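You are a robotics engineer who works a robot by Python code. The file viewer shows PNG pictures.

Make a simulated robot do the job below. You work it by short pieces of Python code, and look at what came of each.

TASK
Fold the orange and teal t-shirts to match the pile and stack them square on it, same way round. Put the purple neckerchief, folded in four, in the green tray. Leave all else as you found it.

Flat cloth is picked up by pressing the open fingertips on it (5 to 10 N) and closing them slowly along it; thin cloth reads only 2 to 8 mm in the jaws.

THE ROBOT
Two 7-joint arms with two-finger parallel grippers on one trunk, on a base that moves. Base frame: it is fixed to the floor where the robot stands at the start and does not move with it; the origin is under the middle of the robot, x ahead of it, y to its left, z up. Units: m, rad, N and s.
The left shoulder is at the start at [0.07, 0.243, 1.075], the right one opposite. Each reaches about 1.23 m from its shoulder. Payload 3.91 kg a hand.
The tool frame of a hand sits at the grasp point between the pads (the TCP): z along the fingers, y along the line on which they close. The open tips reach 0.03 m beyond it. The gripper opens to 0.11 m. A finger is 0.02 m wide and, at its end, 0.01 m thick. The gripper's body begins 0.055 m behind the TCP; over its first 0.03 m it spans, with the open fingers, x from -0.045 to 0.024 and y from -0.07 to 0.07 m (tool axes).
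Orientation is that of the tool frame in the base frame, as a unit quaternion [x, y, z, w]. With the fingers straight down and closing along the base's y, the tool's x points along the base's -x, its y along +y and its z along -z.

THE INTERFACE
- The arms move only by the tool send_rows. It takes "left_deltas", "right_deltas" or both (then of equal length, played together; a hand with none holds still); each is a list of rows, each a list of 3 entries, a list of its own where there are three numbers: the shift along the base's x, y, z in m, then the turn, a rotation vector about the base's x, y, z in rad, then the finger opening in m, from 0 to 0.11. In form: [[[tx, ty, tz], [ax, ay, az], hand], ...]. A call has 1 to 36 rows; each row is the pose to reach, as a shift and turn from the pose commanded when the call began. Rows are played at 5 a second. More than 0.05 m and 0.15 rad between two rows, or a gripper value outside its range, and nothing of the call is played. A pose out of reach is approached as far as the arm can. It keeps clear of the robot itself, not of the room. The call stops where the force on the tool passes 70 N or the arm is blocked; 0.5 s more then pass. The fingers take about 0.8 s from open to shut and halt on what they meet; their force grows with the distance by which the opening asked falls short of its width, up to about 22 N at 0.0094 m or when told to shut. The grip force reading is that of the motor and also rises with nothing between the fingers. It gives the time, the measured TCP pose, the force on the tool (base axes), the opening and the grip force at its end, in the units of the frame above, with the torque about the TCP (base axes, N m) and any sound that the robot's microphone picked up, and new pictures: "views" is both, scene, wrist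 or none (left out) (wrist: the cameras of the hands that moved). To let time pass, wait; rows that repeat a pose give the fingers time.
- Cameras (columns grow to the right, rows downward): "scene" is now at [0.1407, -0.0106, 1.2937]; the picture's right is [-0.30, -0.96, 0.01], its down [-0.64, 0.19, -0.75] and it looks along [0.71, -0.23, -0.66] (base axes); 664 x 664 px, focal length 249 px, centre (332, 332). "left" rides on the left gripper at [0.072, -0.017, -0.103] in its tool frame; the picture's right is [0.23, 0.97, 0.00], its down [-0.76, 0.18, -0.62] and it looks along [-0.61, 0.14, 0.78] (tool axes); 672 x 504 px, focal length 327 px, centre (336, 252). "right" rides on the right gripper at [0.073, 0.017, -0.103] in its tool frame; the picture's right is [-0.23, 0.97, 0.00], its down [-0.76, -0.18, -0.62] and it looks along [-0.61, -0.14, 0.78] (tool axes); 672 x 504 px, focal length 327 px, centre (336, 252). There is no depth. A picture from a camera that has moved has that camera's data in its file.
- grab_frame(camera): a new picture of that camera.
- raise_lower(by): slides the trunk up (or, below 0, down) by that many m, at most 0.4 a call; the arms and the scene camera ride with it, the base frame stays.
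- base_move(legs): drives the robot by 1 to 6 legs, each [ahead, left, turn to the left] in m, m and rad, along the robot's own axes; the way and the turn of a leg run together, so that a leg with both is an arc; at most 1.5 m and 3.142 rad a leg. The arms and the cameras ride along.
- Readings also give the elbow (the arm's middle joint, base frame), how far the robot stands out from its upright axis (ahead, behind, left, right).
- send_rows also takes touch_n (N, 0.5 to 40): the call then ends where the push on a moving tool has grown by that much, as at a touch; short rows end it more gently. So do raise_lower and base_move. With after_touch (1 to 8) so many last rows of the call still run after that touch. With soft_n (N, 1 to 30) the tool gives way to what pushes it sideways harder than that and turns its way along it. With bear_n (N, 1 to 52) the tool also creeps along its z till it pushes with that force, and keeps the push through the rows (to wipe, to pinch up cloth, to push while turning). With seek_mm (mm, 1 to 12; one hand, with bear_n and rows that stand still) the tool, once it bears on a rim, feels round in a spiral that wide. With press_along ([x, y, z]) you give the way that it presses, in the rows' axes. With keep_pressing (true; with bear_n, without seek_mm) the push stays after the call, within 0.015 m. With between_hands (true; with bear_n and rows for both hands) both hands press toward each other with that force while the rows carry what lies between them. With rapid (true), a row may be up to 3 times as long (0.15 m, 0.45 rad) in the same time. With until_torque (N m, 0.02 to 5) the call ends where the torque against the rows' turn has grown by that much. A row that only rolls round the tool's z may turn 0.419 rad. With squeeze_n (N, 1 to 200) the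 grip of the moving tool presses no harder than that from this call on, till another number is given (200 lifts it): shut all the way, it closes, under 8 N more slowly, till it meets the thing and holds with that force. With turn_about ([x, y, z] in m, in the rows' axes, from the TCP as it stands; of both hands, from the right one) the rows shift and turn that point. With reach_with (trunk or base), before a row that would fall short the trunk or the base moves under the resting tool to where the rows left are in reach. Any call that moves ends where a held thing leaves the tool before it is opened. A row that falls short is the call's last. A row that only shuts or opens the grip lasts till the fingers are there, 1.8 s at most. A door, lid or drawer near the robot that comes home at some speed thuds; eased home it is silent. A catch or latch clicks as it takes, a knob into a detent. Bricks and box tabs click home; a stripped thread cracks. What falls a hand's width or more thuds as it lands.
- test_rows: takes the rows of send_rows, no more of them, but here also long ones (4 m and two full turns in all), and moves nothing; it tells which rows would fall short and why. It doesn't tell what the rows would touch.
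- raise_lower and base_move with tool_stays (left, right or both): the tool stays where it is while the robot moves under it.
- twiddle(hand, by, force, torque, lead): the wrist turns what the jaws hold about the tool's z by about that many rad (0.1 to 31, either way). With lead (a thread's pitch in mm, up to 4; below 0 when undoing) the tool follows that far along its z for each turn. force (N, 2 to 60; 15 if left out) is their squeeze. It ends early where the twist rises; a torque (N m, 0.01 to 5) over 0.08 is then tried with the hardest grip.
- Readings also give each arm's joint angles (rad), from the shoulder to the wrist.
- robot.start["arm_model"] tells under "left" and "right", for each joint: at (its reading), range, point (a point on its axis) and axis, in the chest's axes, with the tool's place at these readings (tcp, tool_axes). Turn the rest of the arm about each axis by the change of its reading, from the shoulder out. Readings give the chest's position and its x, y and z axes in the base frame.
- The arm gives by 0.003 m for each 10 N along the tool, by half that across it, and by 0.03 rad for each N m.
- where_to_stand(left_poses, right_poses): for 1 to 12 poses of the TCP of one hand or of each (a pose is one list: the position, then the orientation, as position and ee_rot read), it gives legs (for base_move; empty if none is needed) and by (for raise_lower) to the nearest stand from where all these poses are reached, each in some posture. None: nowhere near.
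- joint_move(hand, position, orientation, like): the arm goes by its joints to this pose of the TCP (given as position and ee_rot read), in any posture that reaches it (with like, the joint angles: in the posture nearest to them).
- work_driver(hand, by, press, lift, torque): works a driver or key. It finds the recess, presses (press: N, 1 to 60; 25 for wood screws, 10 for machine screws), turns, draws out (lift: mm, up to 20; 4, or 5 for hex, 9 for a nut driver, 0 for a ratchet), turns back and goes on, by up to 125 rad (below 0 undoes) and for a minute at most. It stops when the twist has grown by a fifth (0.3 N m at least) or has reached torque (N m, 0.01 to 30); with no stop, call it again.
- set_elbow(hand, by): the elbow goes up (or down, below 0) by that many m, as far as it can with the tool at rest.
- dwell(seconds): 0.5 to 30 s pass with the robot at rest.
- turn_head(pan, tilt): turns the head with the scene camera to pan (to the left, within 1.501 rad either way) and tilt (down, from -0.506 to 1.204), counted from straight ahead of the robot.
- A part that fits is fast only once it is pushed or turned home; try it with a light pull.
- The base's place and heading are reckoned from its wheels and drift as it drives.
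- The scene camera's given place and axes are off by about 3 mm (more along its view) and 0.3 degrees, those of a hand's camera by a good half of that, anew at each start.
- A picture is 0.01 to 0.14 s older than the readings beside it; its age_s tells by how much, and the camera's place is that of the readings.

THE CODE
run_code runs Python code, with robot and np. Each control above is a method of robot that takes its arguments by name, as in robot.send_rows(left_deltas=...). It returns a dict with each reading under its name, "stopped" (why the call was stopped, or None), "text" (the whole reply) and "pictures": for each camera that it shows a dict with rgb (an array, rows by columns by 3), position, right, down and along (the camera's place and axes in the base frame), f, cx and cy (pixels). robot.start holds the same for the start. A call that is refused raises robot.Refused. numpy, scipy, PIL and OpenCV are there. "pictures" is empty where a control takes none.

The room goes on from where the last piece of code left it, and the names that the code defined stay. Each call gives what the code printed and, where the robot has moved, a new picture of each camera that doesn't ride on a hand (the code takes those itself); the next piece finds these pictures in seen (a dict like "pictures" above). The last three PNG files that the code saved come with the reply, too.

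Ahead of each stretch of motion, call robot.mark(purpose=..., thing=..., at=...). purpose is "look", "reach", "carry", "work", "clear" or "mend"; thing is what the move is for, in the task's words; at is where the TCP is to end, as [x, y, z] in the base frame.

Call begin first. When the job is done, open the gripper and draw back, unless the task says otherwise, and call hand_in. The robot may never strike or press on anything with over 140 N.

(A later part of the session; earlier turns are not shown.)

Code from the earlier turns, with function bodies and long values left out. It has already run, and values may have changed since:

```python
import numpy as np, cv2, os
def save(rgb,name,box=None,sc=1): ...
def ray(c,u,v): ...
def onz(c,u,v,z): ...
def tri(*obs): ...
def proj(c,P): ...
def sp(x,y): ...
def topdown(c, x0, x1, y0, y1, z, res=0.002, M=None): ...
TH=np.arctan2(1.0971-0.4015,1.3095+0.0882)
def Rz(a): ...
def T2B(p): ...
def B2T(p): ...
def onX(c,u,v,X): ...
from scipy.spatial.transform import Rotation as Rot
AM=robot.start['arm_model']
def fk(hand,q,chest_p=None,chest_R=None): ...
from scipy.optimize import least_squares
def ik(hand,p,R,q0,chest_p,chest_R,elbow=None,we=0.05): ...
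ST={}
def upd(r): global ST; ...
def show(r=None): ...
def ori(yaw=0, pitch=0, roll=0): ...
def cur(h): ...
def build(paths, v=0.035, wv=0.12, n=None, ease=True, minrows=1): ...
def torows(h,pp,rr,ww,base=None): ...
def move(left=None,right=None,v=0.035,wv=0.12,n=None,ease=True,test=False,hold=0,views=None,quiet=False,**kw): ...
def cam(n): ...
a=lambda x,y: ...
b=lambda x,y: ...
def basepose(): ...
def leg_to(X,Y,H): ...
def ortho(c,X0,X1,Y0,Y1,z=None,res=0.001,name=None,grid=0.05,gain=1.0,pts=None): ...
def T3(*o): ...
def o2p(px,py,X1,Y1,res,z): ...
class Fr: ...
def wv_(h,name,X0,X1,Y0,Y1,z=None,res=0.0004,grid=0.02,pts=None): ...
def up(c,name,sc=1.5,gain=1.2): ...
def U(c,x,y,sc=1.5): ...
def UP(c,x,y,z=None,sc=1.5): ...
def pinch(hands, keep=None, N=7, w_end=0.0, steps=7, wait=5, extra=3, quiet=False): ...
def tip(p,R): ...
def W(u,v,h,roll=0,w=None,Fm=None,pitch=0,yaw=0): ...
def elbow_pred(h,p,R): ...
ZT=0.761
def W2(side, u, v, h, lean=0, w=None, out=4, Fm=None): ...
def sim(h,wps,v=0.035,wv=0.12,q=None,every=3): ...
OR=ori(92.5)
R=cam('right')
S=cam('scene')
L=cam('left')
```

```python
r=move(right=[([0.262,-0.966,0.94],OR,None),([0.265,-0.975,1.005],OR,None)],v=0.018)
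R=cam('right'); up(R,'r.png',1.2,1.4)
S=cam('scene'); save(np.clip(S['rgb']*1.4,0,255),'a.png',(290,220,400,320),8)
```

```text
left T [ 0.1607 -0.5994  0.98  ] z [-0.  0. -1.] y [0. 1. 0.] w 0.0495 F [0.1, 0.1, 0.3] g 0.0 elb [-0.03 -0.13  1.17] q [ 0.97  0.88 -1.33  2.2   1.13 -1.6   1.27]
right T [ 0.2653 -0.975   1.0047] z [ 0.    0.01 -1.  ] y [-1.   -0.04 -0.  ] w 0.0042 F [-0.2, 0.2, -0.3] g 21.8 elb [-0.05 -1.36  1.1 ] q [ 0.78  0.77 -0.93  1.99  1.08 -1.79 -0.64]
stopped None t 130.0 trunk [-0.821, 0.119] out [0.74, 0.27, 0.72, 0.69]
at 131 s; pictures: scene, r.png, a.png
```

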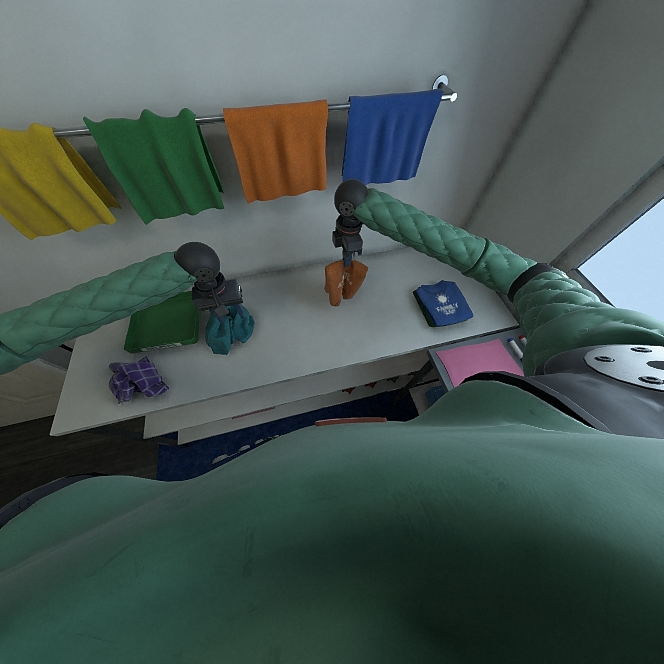

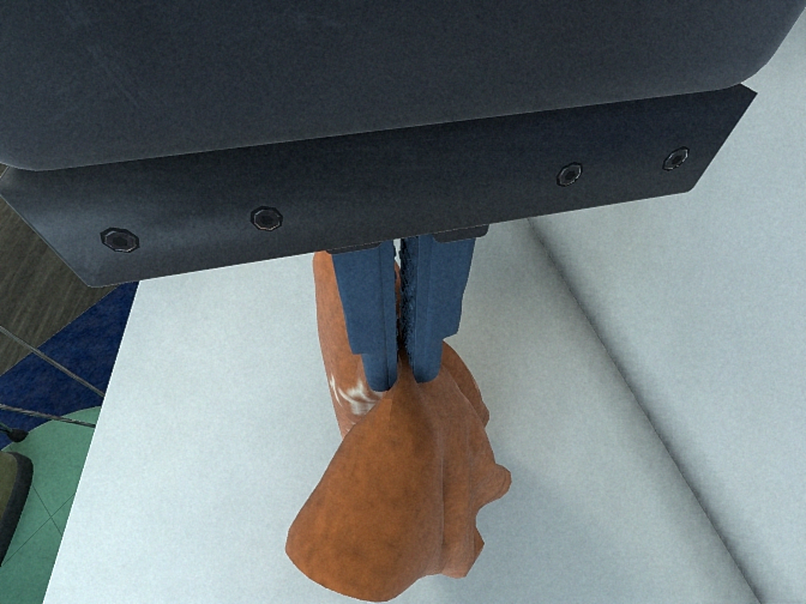

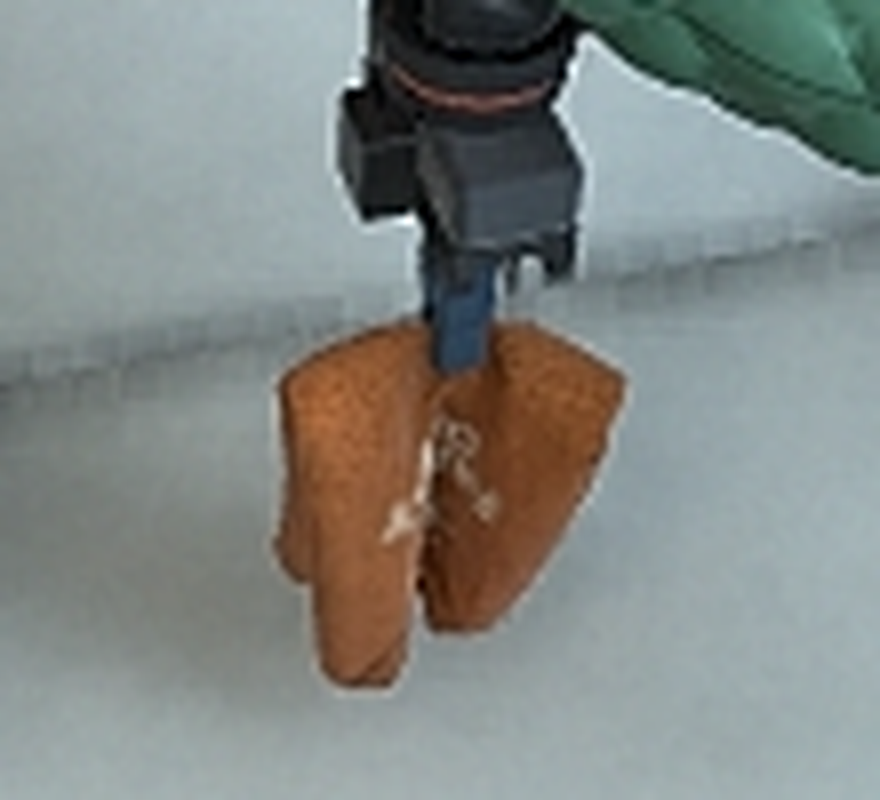

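```python
def Wy(X,Y,h,yaw,lean=0,w=None,roll=0):
    # fingertip at (X,Y,ZT+h); lean>0: wrist toward the wall; roll>0: wrist toward the right
    R=Rot.from_rotvec([0,np.radians(lean),0]).as_matrix()@Rot.from_rotvec([np.radians(roll),0,0]).as_matrix()@ori(yaw)
    return (tip([X,Y,ZT+h],R),R,w)
rw=[Wy(0.28,-1.01,0.215,2),Wy(0.30,-1.04,0.215,-88)]
rw2=[Wy(0.265,-1.04,0.175,-88,-8),Wy(0.20,-1.04,0.13,-88,-18),Wy(0.14,-1.04,0.075,-88,-28),Wy(0.11,-1.04,0.032,-88,-35)]
sim('right',rw+rw2,every=6); move(right=rw+rw2,test=True)
robot.mark(purpose="carry",thing="orange t-shirt",at=list(T2B(rw2[-1][0])))
r=move(right=rw,wv=0.12)
R=cam('right'); up(R,'r.png',1.2,1.4)
S=cam('scene'); save(np.clip(S['rgb']*1.4,0,255),'a.png',(300,220,410,320),8)
```

```text
0 [ 0.27 -0.98  1.  ] q [ 0.78  0.75 -0.93  1.97  1.07 -1.81 -0.57] e 0.0 elb [-0.04 -1.36  1.09]
6 [ 0.27 -0.99  1.01] q [ 0.73  0.73 -0.85  1.96  1.03 -1.85 -0.13] e 0.0 elb [-0.05 -1.36  1.07]
12 [ 0.28 -1.    1.01] q [ 0.66  0.69 -0.74  1.95  0.98 -1.92  0.44] e 0.0 elb [-0.06 -1.34  1.05]
18 [ 0.28 -1.02  1.01] q [ 0.58  0.62 -0.6   1.93  0.89 -2.    1.08] e 0.0 elb [-0.07 -1.32  1.01]
24 [ 0.3  -1.04  1.01] q [ 0.57  0.61 -0.56  1.9   0.86 -2.01  1.77] e 0.0 elb [-0.07 -1.31  1.01]
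30 [ 0.26 -1.04  0.96] q [ 0.43  0.68 -0.55  2.03  0.74 -1.83  2.25] e 0.0 elb [-0.14 -1.34  0.99]
36 [ 0.13 -1.04  0.87] q [ 0.02  0.82 -0.56  2.25  0.33 -1.4   2.38] e 0.0 elb [-0.31 -1.4   0.99]
39 [ 0.09 -1.04  0.82] q [-0.13  0.82 -0.58  2.25  0.09 -1.21  2.45] e 0.0 elb [-0.37 -1.4   0.99]
40 every row is in reach
40 right hand would fall short: row 9, 10, 11, 12, 13, 14 (row 9: joint 7 at its end (1 is at the shoulder); short by 0.0 m and 0.75 rad; another posture of the arm reaches the last pose; with reach_with the robot looks for a place from which the rows are in reach)
left T [ 0.1607 -0.5996  0.98  ] z [-0.  0. -1.] y [0. 1. 0.] w 0.0495 F [0.0, 0.0, 0.3] g 0.0 elb [-0.03 -0.13  1.17] q [ 0.97  0.88 -1.33  2.2   1.13 -1.6   1.27]
right T [ 0.3005 -1.0406  1.0065] z [-0.    0.01 -1.  ] y [ 1.    0.04 -0.  ] w 0.004 F [-0.1, 0.3, 0.0] g 22.3 elb [-0.06 -1.38  1.11] q [ 0.75  0.81 -0.85  1.91  1.09 -1.78  2.37]
stopped None t 137.8 trunk [-0.821, 0.119] out [0.78, 0.27, 0.72, 0.72]
at 138 s; pictures: scene, r.png, a.png
```

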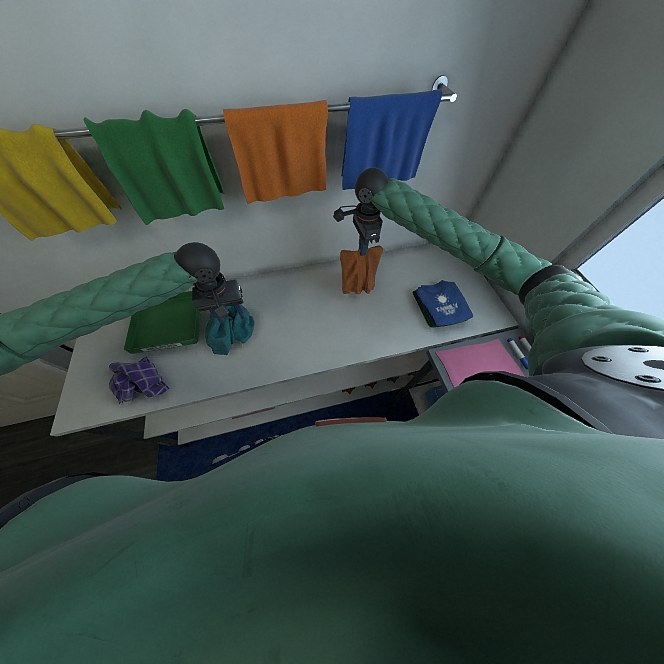

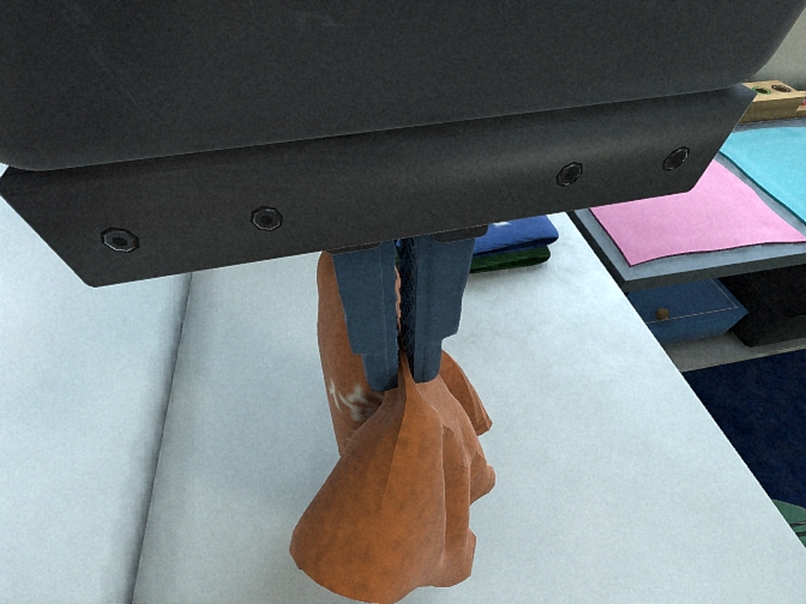

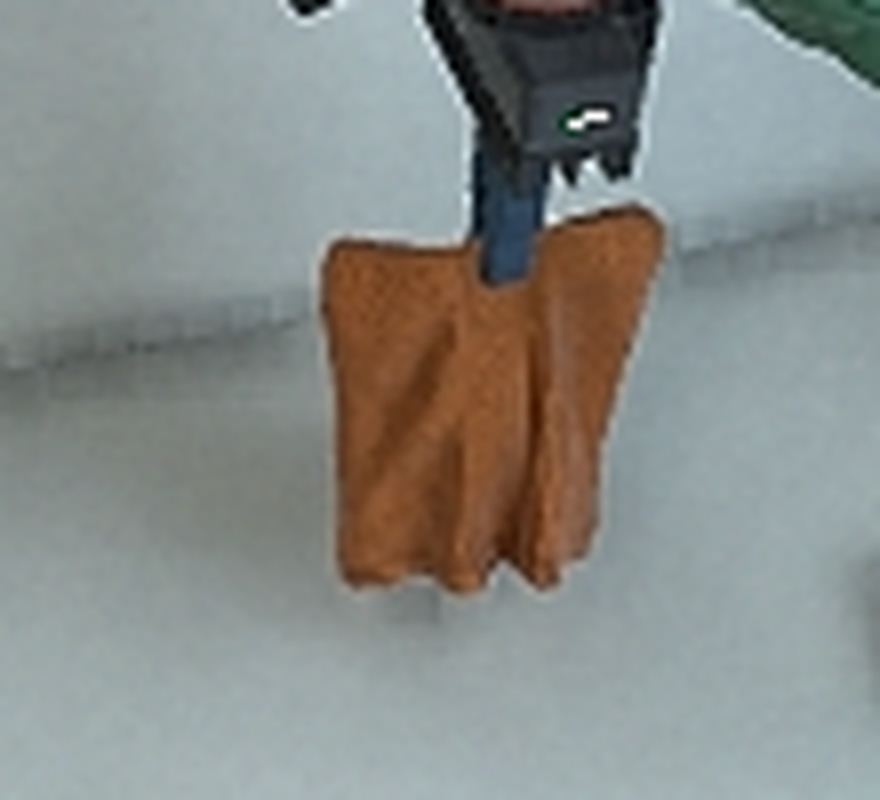

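```python
move(right=rw2,test=True)
r=move(right=rw2,v=0.018)
R=cam('right'); up(R,'r.png',1.5,1.4)
ortho(cam('scene'),-0.05,0.5,-1.3,-0.75,z=ZT+0.01,res=0.0007,name='c.png',gain=1.4)
```

```text
10 every row is in reach
left T [ 0.1605 -0.6001  0.9802] z [-0.  0. -1.] y [0. 1. 0.] w 0.0495 F [-0.2, 0.0, 0.2] g 0.0 elb [-0.03 -0.13  1.17] q [ 0.97  0.88 -1.33  2.19  1.13 -1.6   1.27]
right T [ 0.0924 -1.0403  0.8178] z [ 0.57 -0.   -0.82] y [0.82 0.03 0.57] w 0.004 F [0.1, 0.3, 0.3] g 22.4 elb [-0.28 -1.46  1.08] q [ 0.17  1.03 -0.98  2.25  0.09 -1.16  2.77]
stopped None t 143.3 trunk [-0.821, 0.119] out [0.63, 0.27, 0.72, 0.78]
at 144 s; pictures: scene, r.png, c.png
```

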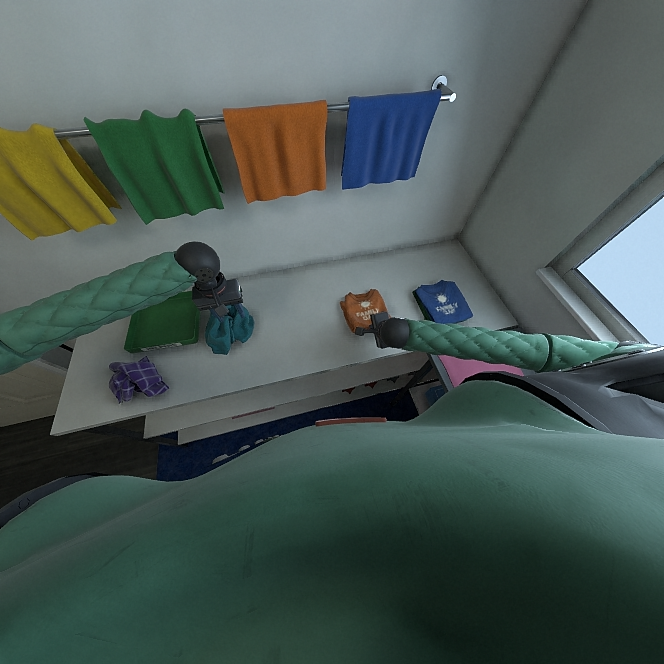

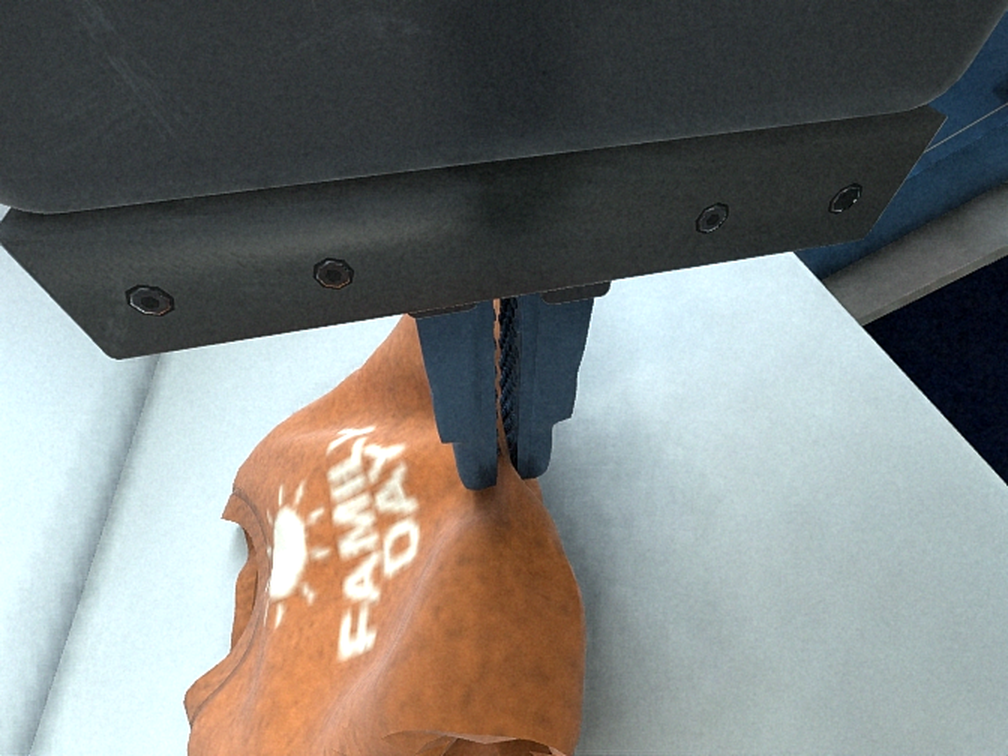

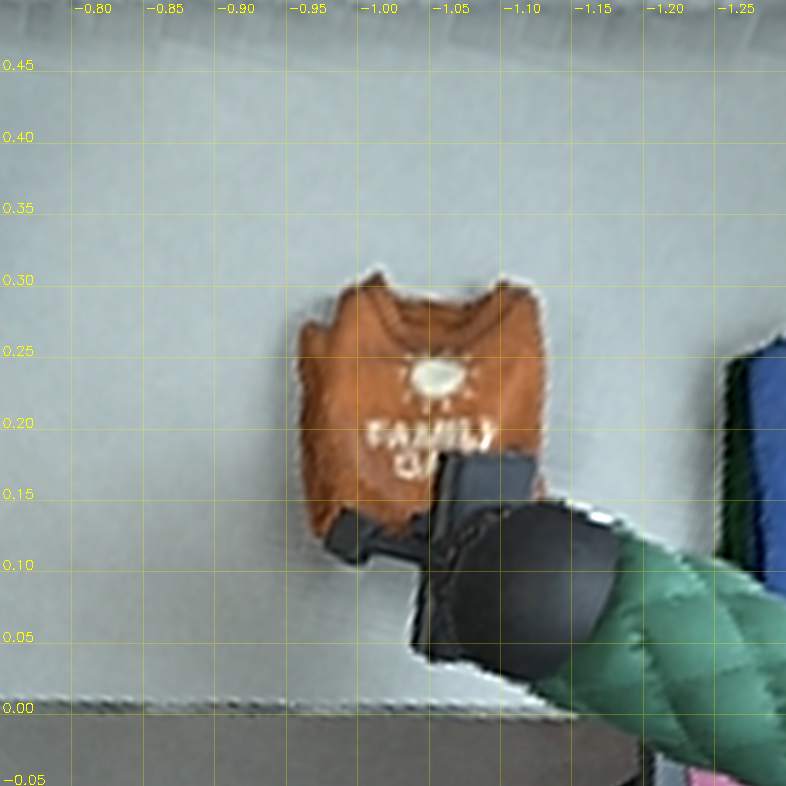

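```python
r=move(right=[Wy(0.105,-1.04,0.02,-88,-35)],n=2,quiet=True)
robot.mark(purpose="clear",thing="orange t-shirt",at=list(T2B([0.12,-1.15,0.9])))
r=move(right=[Wy(0.110,-1.04,0.026,-88,-33,0.035)],n=3,quiet=True)
r=move(left=[([0.15,-0.66,0.97],ori(-20),0.04),([0.14,-0.78,0.94],ori(-55),0.04),([0.13,-0.88,0.90],ori(-90),0.04)],right=[Wy(0.10,-1.04,0.07,-80,-25,0.038),Wy(0.12,-1.10,0.12,-10,-8,0.04),Wy(0.13,-1.19,0.11,88,0,0.04)],wv=0.135)
R=cam('right'); up(R,'r.png',1.5,1.4); L=cam('left'); up(L,'l.png',1.5,1.4)
ortho(cam('scene'),-0.05,0.5,-1.3,-0.75,z=ZT+0.02,res=0.0007,name='c.png',gain=1.4)
```

```text
left T [ 0.1299 -0.8806  0.8994] z [-0.01  0.   -1.  ] y [ 1.    0.   -0.01] w 0.0396 F [0.0, 0.3, 0.1] g 0.1 elb [ 0.12 -0.38  1.13] q [ 1.09  0.34 -1.64  1.93  1.07 -1.52  0.06]
right T [ 0.1297 -1.1899  0.9005] z [-0.  0. -1.] y [-1.    0.03  0.  ] w 0.0381 F [-0.2, -0.2, 0.6] g 0.2 elb [-0.22 -1.52  1.25] q [ 0.73  1.29 -1.23  2.11  1.13 -1.28 -0.7 ]
stopped None t 154.1 trunk [-0.821, 0.119] out [0.64, 0.27, 0.46, 0.85]
at 154 s; pictures: scene, r.png, l.png, c.png
```

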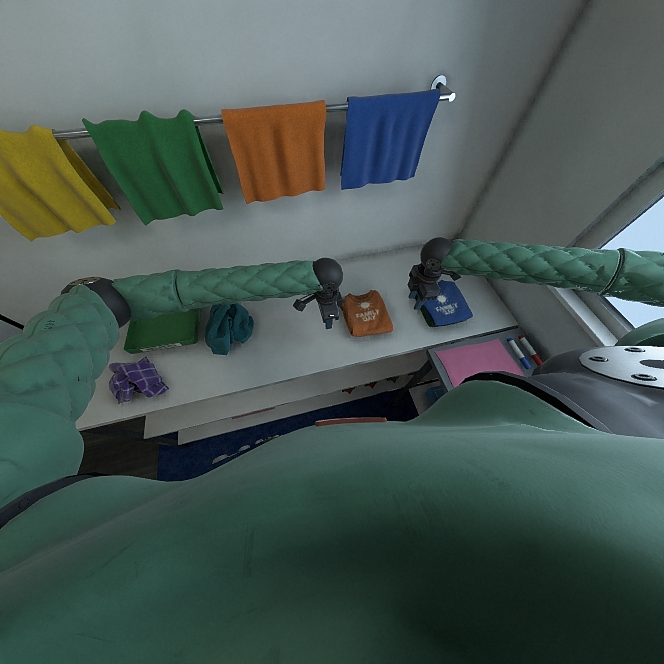

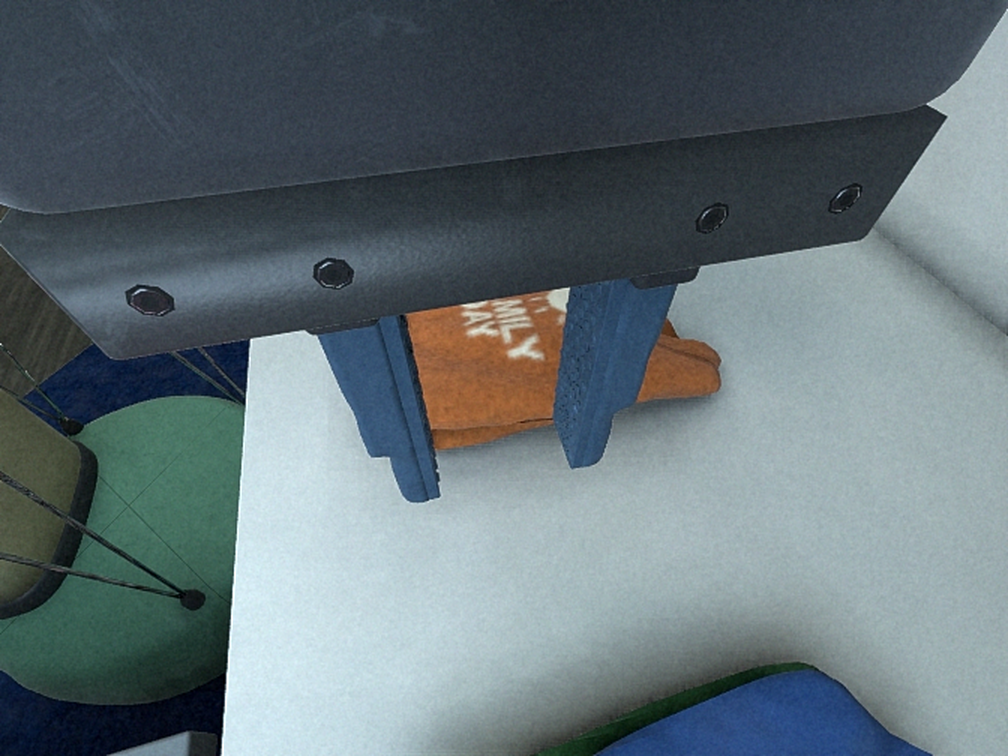

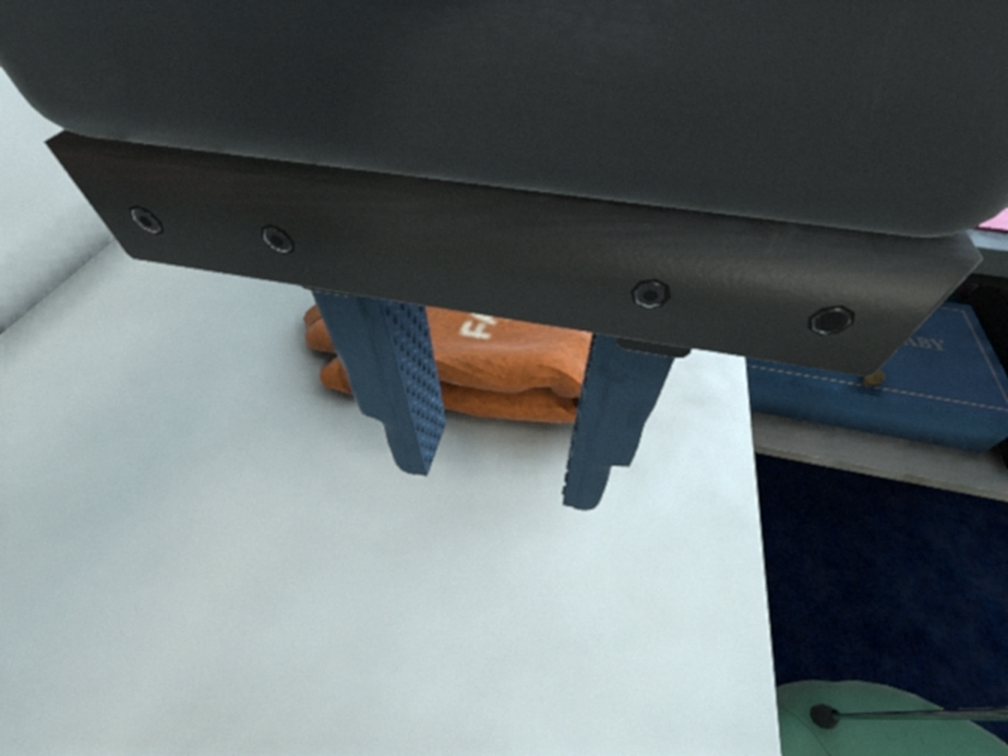

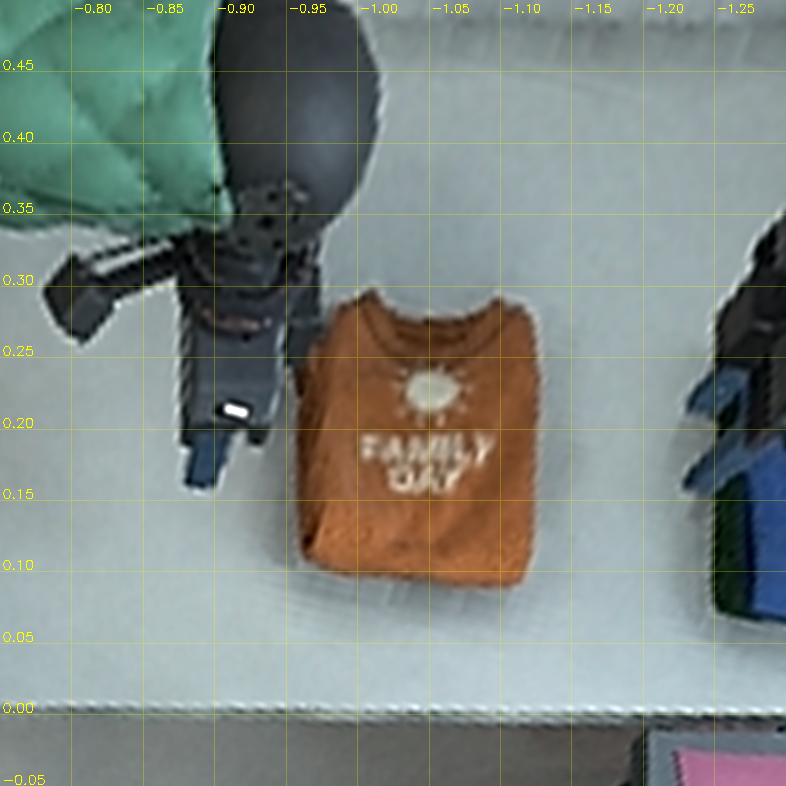

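```python
S=cam('scene')
def SO(px,py,X1=0.5,Y1=-0.75,res=0.0007,z=None,c=None):
    c=c or S; return (c,*proj(c,o2p(px,py,X1,Y1,res,ZT+0.02 if z is None else z)))
print('Y',T3(SO(486,447),U(R,524,345)))
print('F',T3(SO(368,447),U(L,474,327)))
save(np.clip(S['rgb']*1.4,0,255),'a.png',(330,275,480,350),7)
cp=np.array(ST['chest position']); cR=np.array(ST['chest axes']).T
def circle(h,p,R,zs=(1.25,1.18,1.1,1.05,1.0,0.95,0.9)):
    q=np.array(ST[h+'_joint angles']); cp=np.array(ST['chest position']); cR=np.array(ST['chest axes']).T
    rng=np.array(AM[h]['range'])
    for z in zs:
        def f(qq):
            t,Rt,pts=fk(h,qq,cp,cR)
            return np.r_[(t-T2B(p))*10,Rot.from_matrix(Rt@(Rz(TH)@R).T).as_rotvec()*3,(pts[3][2]-z)*2,(qq-q)*0.002]
        q=least_squares(f,np.clip(q,rng[:,0]+1e-3,rng[:,1]-1e-3),bounds=(rng[:,0],rng[:,1])).x
        print(z,B2T(fk(h,q,cp,cR)[2][3]).round(3),q.round(2))
circle('right',*cur('right'))
print();circle('right',[0.10,-1.42,0.84],ori(90))
print();circle('right',[0.26,-1.42,1.0],ori(90))
```

```text
Y (array([ 0.1727, -1.0831,  0.7997]), 0.0028)
F (array([ 0.1777, -1.0032,  0.7947]), 0.0011)
1.25 [-0.201 -1.53   1.25 ] [ 0.87  1.28 -1.37  2.11  1.14 -1.28 -0.67]
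1.18 [-0.238 -1.517  1.18 ] [ 0.43  1.21 -0.85  2.11  1.07 -1.43 -0.75]
1.1 [-0.274 -1.485  1.1  ] [ 0.16  1.07 -0.49  2.11  0.99 -1.59 -0.85]
1.05 [-0.293 -1.454  1.05 ] [ 0.07  0.96 -0.33  2.11  0.92 -1.7  -0.92]
1.0 [-0.309 -1.413  1.   ] [ 0.01  0.83 -0.21  2.11  0.83 -1.8  -1.01]
0.95 [-0.32  -1.359  0.95 ] [-0.02  0.69 -0.09  2.11  0.73 -1.91 -1.12]
0.9 [-0.324 -1.297  0.907] [-0.03  0.54  0.01  2.11  0.6  -2.01 -1.26]

1.25 [-0.33 -1.55  1.25] [-0.12  1.39 -0.4   1.84  1.21 -1.14 -1.2 ]
1.18 [-0.365 -1.529  1.18 ] [-0.28  1.23 -0.11  1.84  1.12 -1.3  -1.27]
1.1 [-0.391 -1.488  1.1  ] [-0.29  1.05  0.05  1.84  1.   -1.47 -1.37]
1.05 [-0.399 -1.454  1.05 ] [-0.27  0.93  0.14  1.84  0.92 -1.58 -1.44]
1.0 [-0.399 -1.412  1.   ] [-0.23  0.8   0.22  1.84  0.81 -1.68 -1.53]
0.95 [-0.39  -1.358  0.95 ] [-0.18  0.66  0.31  1.84  0.69 -1.79 -1.65]
0.9 [-0.364 -1.285  0.9  ] [-0.11  0.49  0.42  1.84  0.51 -1.9  -1.82]

1.25 [-0.223 -1.536  1.25 ] [ 0.68  1.3  -0.84  1.69  1.33 -1.47 -1.26]
1.18 [-0.231 -1.516  1.18 ] [ 0.41  1.18 -0.44  1.69  1.21 -1.62 -1.31]
1.1 [-0.229 -1.476  1.1  ] [ 0.3   1.01 -0.16  1.69  1.04 -1.79 -1.39]
1.05 [-0.22  -1.439  1.05 ] [ 0.28  0.89 -0.03  1.69  0.91 -1.9  -1.47]
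1.0 [-0.204 -1.392  1.003] [ 0.28  0.75  0.1   1.69  0.75 -2.01 -1.58]
0.95 [-0.204 -1.386  0.998] [ 0.28  0.74  0.11  1.69  0.73 -2.01 -1.59]
0.9 [-0.203 -1.381  0.993] [ 0.28  0.72  0.13  1.69  0.71 -2.01 -1.6 ]
at 154 s; pictures: a.png
```

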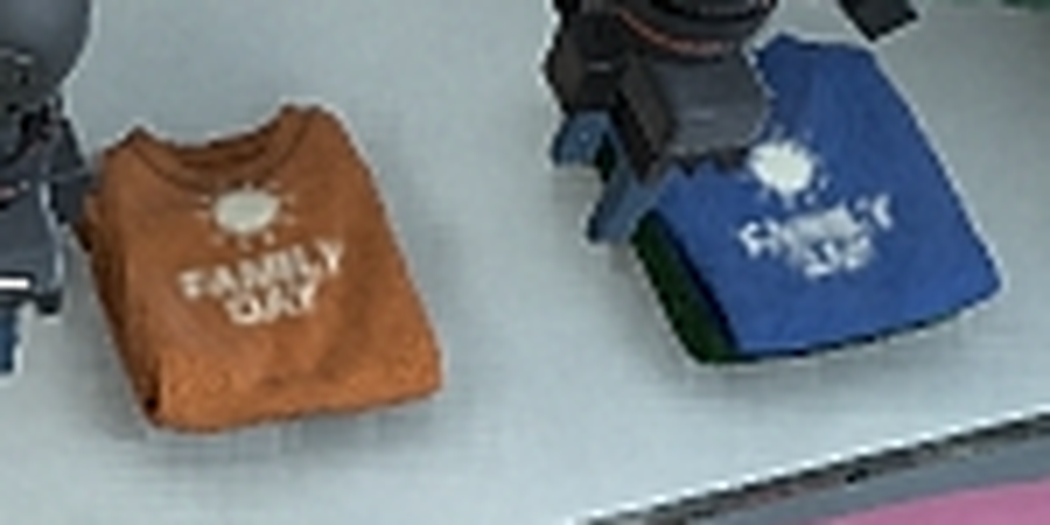

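```python
F=Fr((0.092,-1.039),-4.0)
lw=[W2('left',0.014,0.060,0.055,w=0.042)]; rw=[W2('right',0.014,-0.060,0.055,w=0.042)]
robot.mark(purpose="reach",thing="orange t-shirt",at=list(T2B(rw[0][0])))
r=move(left=lw,right=rw,v=0.03)
r=upd(robot.set_elbow(hand='right',by=round(0.95-ST['right_elbow'][2],3))); show()
L=cam('left');R=cam('right')
ortho(R,0.04,0.3,-1.15,-0.92,z=ZT+0.018,res=0.0003,name='a.png',grid=0.02,gain=1.5)
ortho(L,0.04,0.3,-1.15,-0.92,z=ZT+0.018,res=0.0003,name='b.png',grid=0.02,gain=1.3)
```

```text
left T [ 0.1102 -0.9775  0.8462] z [-0.   -0.07 -1.  ] y [ 1.   -0.07  0.  ] w 0.0427 F [-0.1, 0.2, 0.2] g 0.2 elb [ 0.12 -0.46  1.1 ] q [ 1.03  0.18 -1.68  1.78  1.   -1.42  0.02]
right T [ 0.1022 -1.1012  0.8461] z [-0.    0.06 -1.  ] y [-1.    0.07  0.  ] w 0.0409 F [0.2, 0.1, 0.5] g 0.1 elb [-0.19 -1.49  1.19] q [ 0.68  1.17 -1.29  2.14  1.01 -1.24 -0.52]
stopped None t 155.7 trunk [-0.821, 0.119] out [0.63, 0.27, 0.37, 0.82]
left T [ 0.1105 -0.9774  0.8465] z [-0.   -0.07 -1.  ] y [ 1.   -0.07  0.  ] w 0.0427 F [0.2, -0.1, 0.0] g 0.1 elb [ 0.12 -0.47  1.1 ] q [ 1.03  0.18 -1.68  1.78  1.   -1.42  0.02]
right T [ 0.1012 -1.1008  0.8459] z [ 0.    0.07 -1.  ] y [-1.    0.07  0.  ] w 0.0409 F [-0.2, 0.1, 0.0] g 0.1 elb [-0.34 -1.34  0.95] q [-0.07  0.68 -0.24  2.14  0.7  -1.77 -0.96]
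stopped None t 158.6 trunk [-0.821, 0.119] out [0.63, 0.27, 0.37, 0.67]
at 159 s; pictures: scene, a.png, b.png
```

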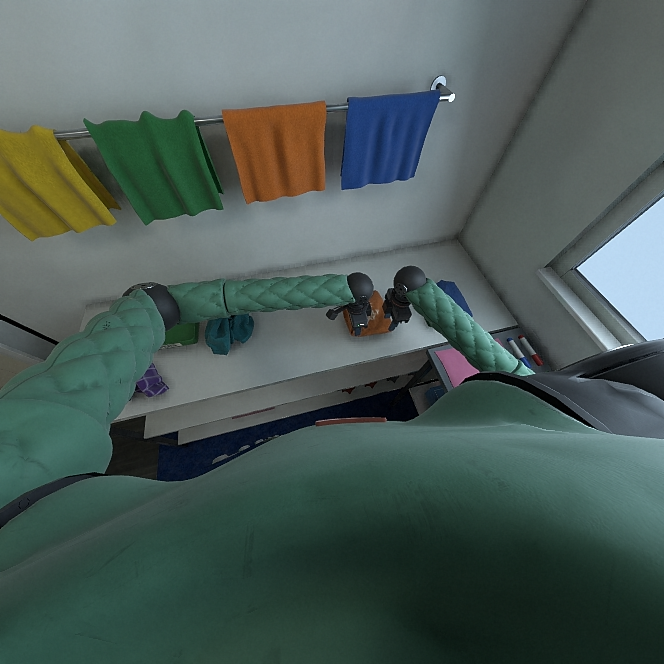

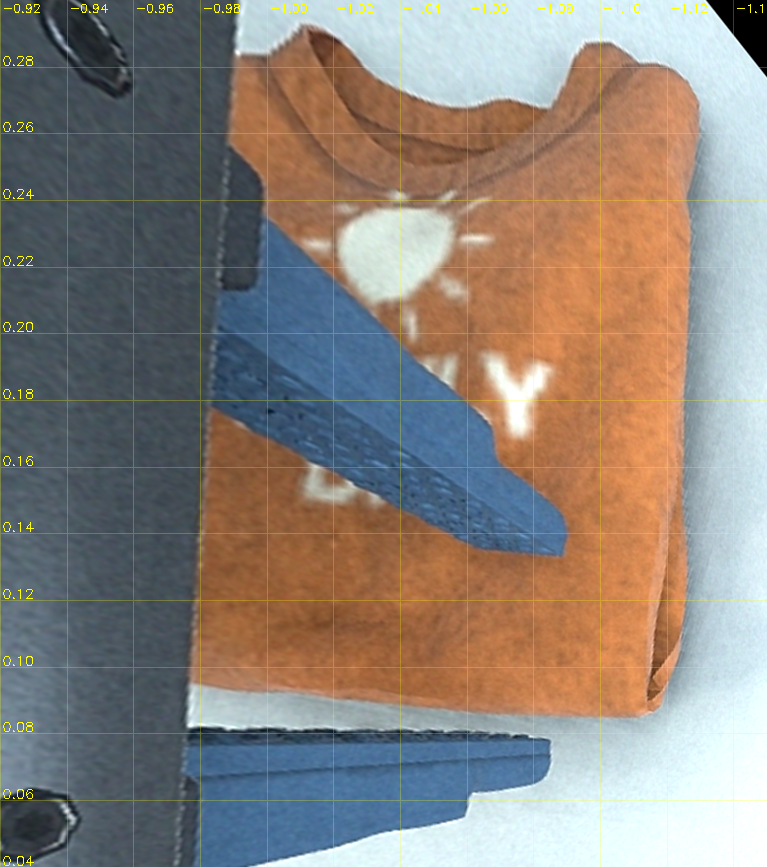

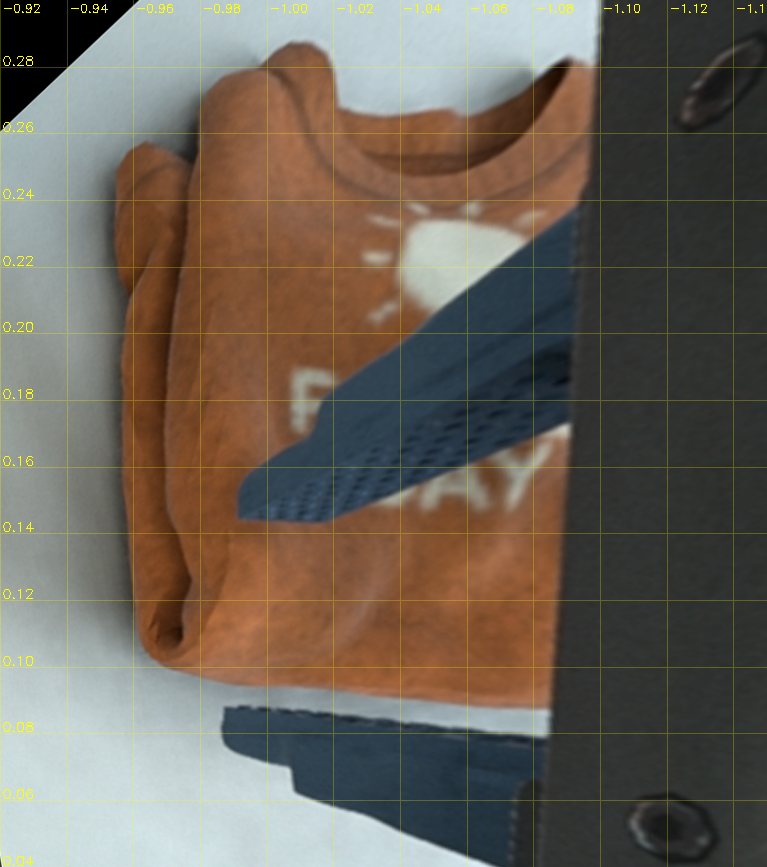

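```python
F=Fr((0.0915,-1.0425),-4.5)
r=move(left=[W2('left',0.014,0.058,0.015,w=0.042)],right=[W2('right',0.014,-0.058,0.015,w=0.042)],v=0.015,quiet=True)
robot.mark(purpose="carry",thing="orange t-shirt",at=list(T2B([0.07,-1.35,0.84])))
r=pinch(['left','right'],{'left':1,'right':-1},steps=7,wait=3,extra=2)
print(F.inv(cur('left')[0]),F.inv(cur('right')[0]))
path=[(0.036,0.04,0.059),(0.07,0.10,0.061),(0.12,0.17,0.062)]
r=move(left=[W2('left',u,v,h,-3) for u,h,v in path],right=[W2('right',u,-v,h,-3) for u,h,v in path],v=0.024)
L=cam('left');R=cam('right'); up(L,'l.png',1.2,1.4); up(R,'r.png',1.2,1.4)
S=cam('scene'); save(np.clip(S['rgb']*1.4,0,255),'a.png',(310,230,430,340),8)
```

```text
left T [ 0.128  -0.9865  0.7986] z [-0.01 -0.07 -1.  ] y [ 1.   -0.08 -0.  ] w 0.0084 F [-1.7, -0.5, 6.9] g 19.8 elb [ 0.11 -0.48  1.08] q [ 0.99  0.16 -1.7   1.67  0.98 -1.36 -0.05]
right T [ 0.1195 -1.1045  0.7992] z [ 0.01  0.07 -1.  ] y [-1.    0.08 -0.  ] w 0.0088 F [-1.4, -0.8, 6.6] g 7.8 elb [-0.34 -1.33  0.94] q [-0.05  0.66 -0.28  2.04  0.67 -1.68 -1.  ]
stopped None t 167.3 trunk [-0.821, 0.119] out [0.63, 0.27, 0.36, 0.67]
[0.0319 0.0586] [ 0.0328 -0.0596]
left T [ 0.2155 -0.9879  0.9575] z [ 0.04 -0.08 -1.  ] y [ 1.   -0.08  0.05] w 0.0084 F [0.7, -1.3, 0.0] g 19.4 elb [ 0.15 -0.47  1.16] q [ 1.17  0.17 -1.56  1.71  1.12 -1.49 -0.1 ]
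right T [ 0.2052 -1.116   0.9569] z [ 0.06  0.06 -1.  ] y [-1.    0.08 -0.05] w 0.0086 F [-0.6, 1.4, -0.4] g 7.5 elb [-0.21 -1.41  1.04] q [ 0.3   0.86 -0.44  2.08  0.95 -1.76 -0.81]
stopped None t 169.6 trunk [-0.821, 0.119] out [0.69, 0.27, 0.35, 0.75]
at 171 s; pictures: scene, l.png, r.png, a.png
```

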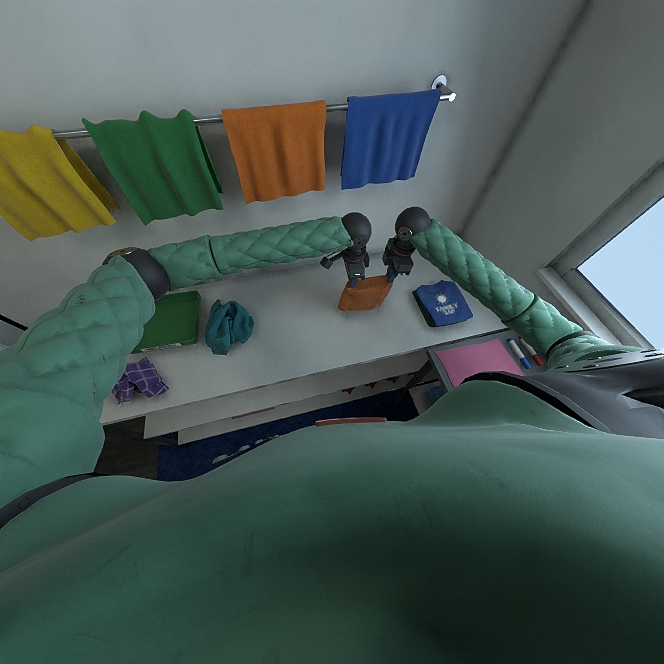

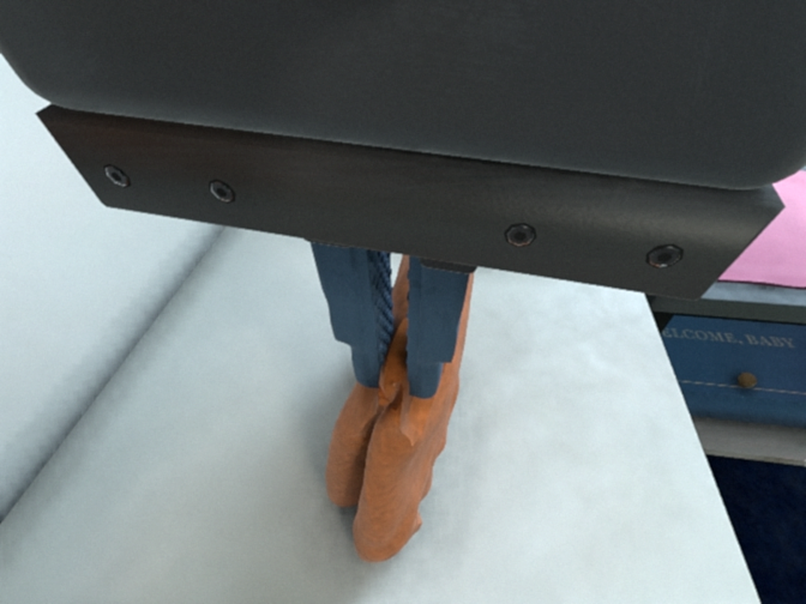

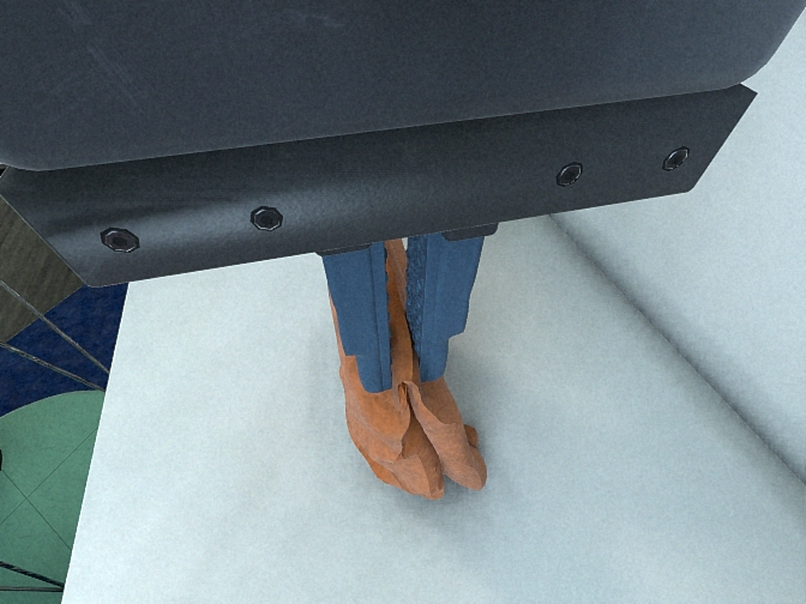

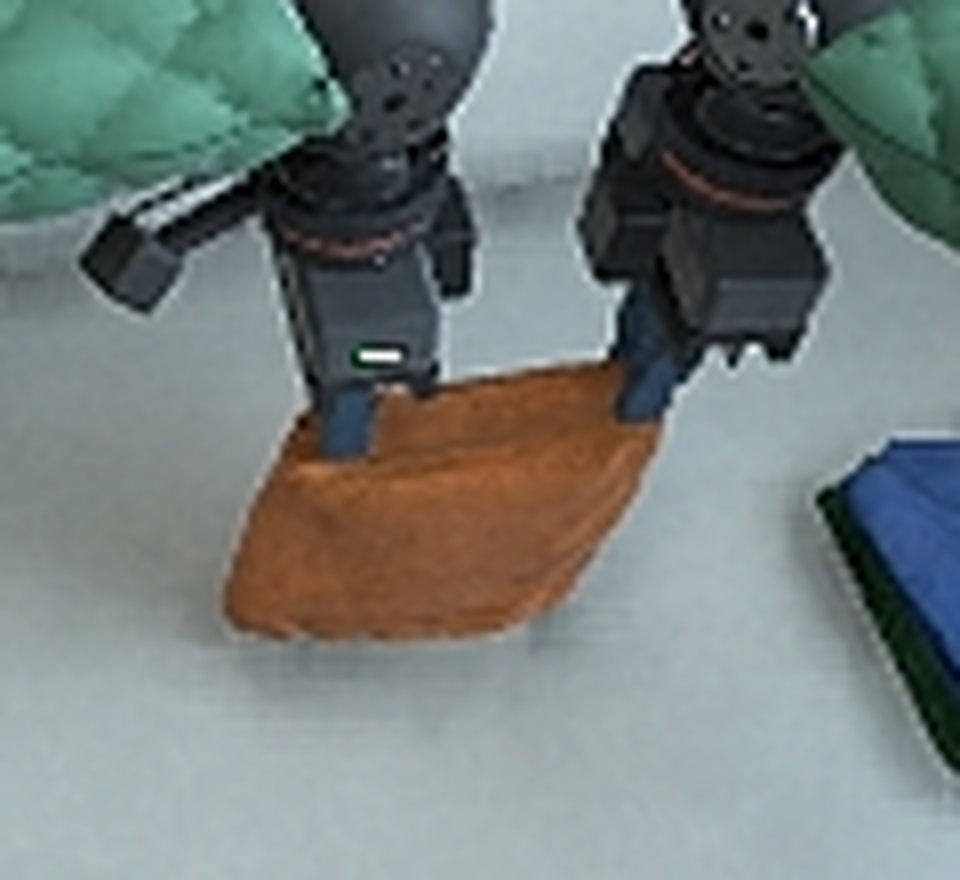

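```python
P=Fr((0.060,-1.349),1.0)
Pm=Fr((0.075,-1.15),-2.0)
def WW(Fm,u,h,lean,v=0.061,w=None,out=4,dv=0): return W2('left',u,v+dv,h,lean,w,out,Fm),W2('right',u,-v+dv,h,lean,w,out,Fm)
def both(lst): return dict(left=[a for a,b in lst],right=[b for a,b in lst])
p1=[WW(Pm,0.17,0.232,-6),WW(P,0.212,0.232,-8)]
p2=[WW(P,0.196,0.198,-10),WW(P,0.135,0.152,-15),WW(P,0.065,0.10,-22),WW(P,0.028,0.064,-28),WW(P,0.020,0.050,-30)]
move(**both(p1+p2),test=True)
sim('left',both(p1+p2)['left'],every=4);sim('right',both(p1+p2)['right'],every=4)
```

```text
20 left hand would fall short: row 10, 11, 12, 13, 14, 15, 16, 17, 18, 19, 20 (row 10: the arm would meet the robot's body; short by 0.013 m and 0.0 rad; no clear posture reaches the last pose from here; it does with the base -0.071 m ahead and -0.071 to the left; it does with the tool turned by [-0.401, -0.209, -0.262] rad about the base axes; with reach_with the robot looks for a place from which the rows are in reach)
0 [ 0.22 -1.    0.97] q [ 1.18  0.16 -1.54  1.69  1.13 -1.49 -0.11] e 0.0 elb [ 0.16 -0.49  1.18]
4 [ 0.24 -1.09  1.02] q [ 1.24 -0.   -1.51  1.54  1.14 -1.53 -0.08] e 0.0 elb [ 0.17 -0.58  1.21]
8 [ 0.26 -1.25  1.02] q [ 1.26 -0.33 -1.51  1.1   1.12 -1.48 -0.14] e 0.0 elb [ 0.13 -0.75  1.23]
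12 [ 0.21 -1.28  0.96] q [ 1.19 -0.39 -1.62  1.11  0.99 -1.41 -0.01] e 0.0 elb [ 0.11 -0.78  1.2 ]
16 [ 0.11 -1.29  0.89] q [ 1.1  -0.4  -1.78  1.25  0.75 -1.43  0.23] e 0.0 elb [ 0.08 -0.78  1.15]
19 [ 0.06 -1.29  0.84] q [ 0.89 -0.4  -1.75  1.26  0.41 -1.52  0.22] e 0.0 elb [ 0.03 -0.78  1.07]
0 [ 0.21 -1.13  0.97] q [ 0.33  0.86 -0.44  2.07  0.96 -1.78 -0.83] e 0.0 elb [-0.2  -1.42  1.03]
4 [ 0.24 -1.22  1.02] q [ 0.35  0.96 -0.33  2.01  1.06 -1.75 -0.98] e 0.0 elb [-0.21 -1.46  1.08]
8 [ 0.27 -1.38  1.02] q [ 0.28  1.09 -0.21  1.78  1.16 -1.62 -1.29] e 0.0 elb [-0.24 -1.5   1.13]
12 [ 0.21 -1.41  0.96] q [-0.05  1.14 -0.03  1.83  1.14 -1.37 -1.35] e 0.0 elb [-0.32 -1.51  1.14]
16 [ 0.11 -1.41  0.89] q [-0.51  1.    0.3   1.97  1.01 -1.12 -1.43] e 0.0 elb [-0.46 -1.48  1.11]
19 [ 0.07 -1.41  0.84] q [-0.64  0.87  0.37  1.98  0.94 -0.94 -1.54] e 0.0 elb [-0.52 -1.44  1.08]
at 172 s; pictures: scene
```

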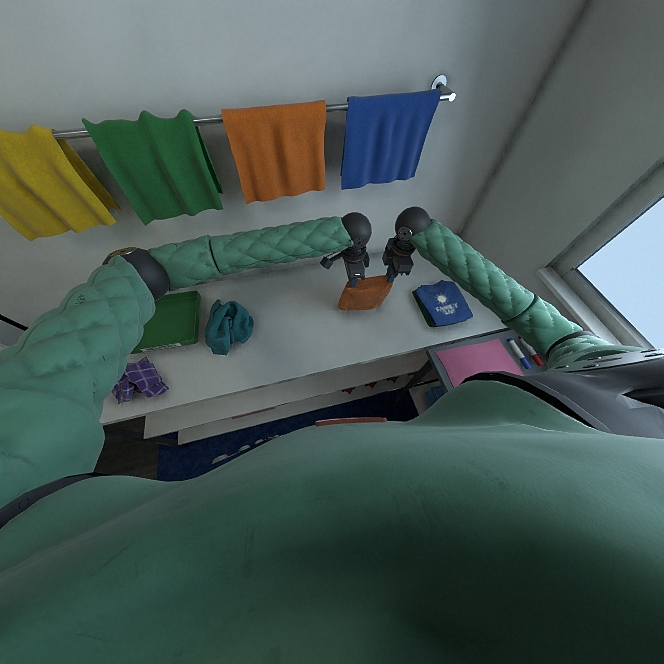

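```python
S6=cam('scene')
lg=leg_to(-0.43,-0.68,np.radians(-32)); print(lg)
r=upd(robot.base_move(legs=[lg],tool_stays='both')); show(); print(basepose())
move(**both(p1+p2),test=True)
sim('left',both(p1+p2)['left'],every=4);sim('right',both(p1+p2)['right'],every=4)
S=r['pictures']['scene']
ortho(S6,-0.02,0.32,-1.6,-1.2,z=0.792,res=0.0005,name='a.png',gain=1.4,grid=0.02)
ortho(S,-0.02,0.32,-1.6,-1.2,z=0.792,res=0.0005,name='b.png',gain=1.4,grid=0.02)
```

```text
[-0.037990314556408875, 0.07451344320729532, -0.5507196801646341]
left T [ 0.2153 -0.9913  0.9579] z [ 0.04 -0.08 -1.  ] y [ 1.   -0.08  0.05] w 0.0084 F [0.5, -1.2, 0.1] g 20.3 elb [ 0.27 -0.48  1.19] q [ 1.13  0.66 -1.46  1.89  1.12 -1.45  0.12]
right T [ 0.2047 -1.1192  0.958 ] z [ 0.05  0.06 -1.  ] y [-1.    0.08 -0.05] w 0.0086 F [-0.5, 1.7, 0.3] g 7.3 elb [-0.28 -1.26  1.01] q [ 0.74  0.36 -0.85  1.69  0.83 -1.83 -1.14]
stopped None t 176.8 trunk [-0.821, 0.119] out [0.83, 0.27, 0.63, 0.5]
(np.float64(-0.42858829588080416), np.float64(-0.6843204458687381), np.float64(-0.5597856804735514))
20 every row is in reach
0 [ 0.22 -1.01  0.97] q [ 1.14  0.65 -1.45  1.85  1.14 -1.46  0.11] e 0.0 elb [ 0.27 -0.5   1.2 ]
4 [ 0.24 -1.09  1.02] q [ 1.22  0.5  -1.42  1.7   1.16 -1.52  0.13] e 0.0 elb [ 0.27 -0.58  1.22]
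8 [ 0.26 -1.25  1.02] q [ 1.28  0.2  -1.43  1.28  1.14 -1.49  0.06] e 0.0 elb [ 0.23 -0.74  1.23]
12 [ 0.21 -1.28  0.96] q [ 1.23  0.12 -1.51  1.27  1.   -1.45  0.18] e 0.0 elb [ 0.2  -0.78  1.2 ]
16 [ 0.11 -1.29  0.89] q [ 1.16  0.05 -1.64  1.36  0.8  -1.48  0.41] e 0.0 elb [ 0.17 -0.8   1.16]
19 [ 0.06 -1.29  0.84] q [ 1.12 -0.02 -1.74  1.34  0.66 -1.51  0.52] e 0.0 elb [ 0.14 -0.83  1.14]
0 [ 0.21 -1.13  0.97] q [ 0.77  0.34 -0.85  1.65  0.84 -1.84 -1.17] e 0.0 elb [-0.26 -1.27  1.02]
4 [ 0.24 -1.22  1.02] q [ 0.86  0.38 -0.79  1.55  0.89 -1.81 -1.32] e 0.0 elb [-0.25 -1.3   1.06]
8 [ 0.27 -1.38  1.02] q [ 0.96  0.43 -0.76  1.25  0.93 -1.7  -1.63] e 0.0 elb [-0.25 -1.34  1.11]
12 [ 0.21 -1.41  0.96] q [ 0.83  0.53 -0.72  1.35  0.94 -1.55 -1.69] e 0.0 elb [-0.32 -1.35  1.07]
16 [ 0.11 -1.41  0.89] q [ 0.57  0.69 -0.63  1.56  0.96 -1.31 -1.71] e 0.0 elb [-0.45 -1.35  1.02]
19 [ 0.07 -1.41  0.84] q [ 0.42  0.74 -0.57  1.61  0.98 -1.11 -1.77] e 0.0 elb [-0.52 -1.34  1.01]
at 177 s; pictures: scene, a.png, b.png
```

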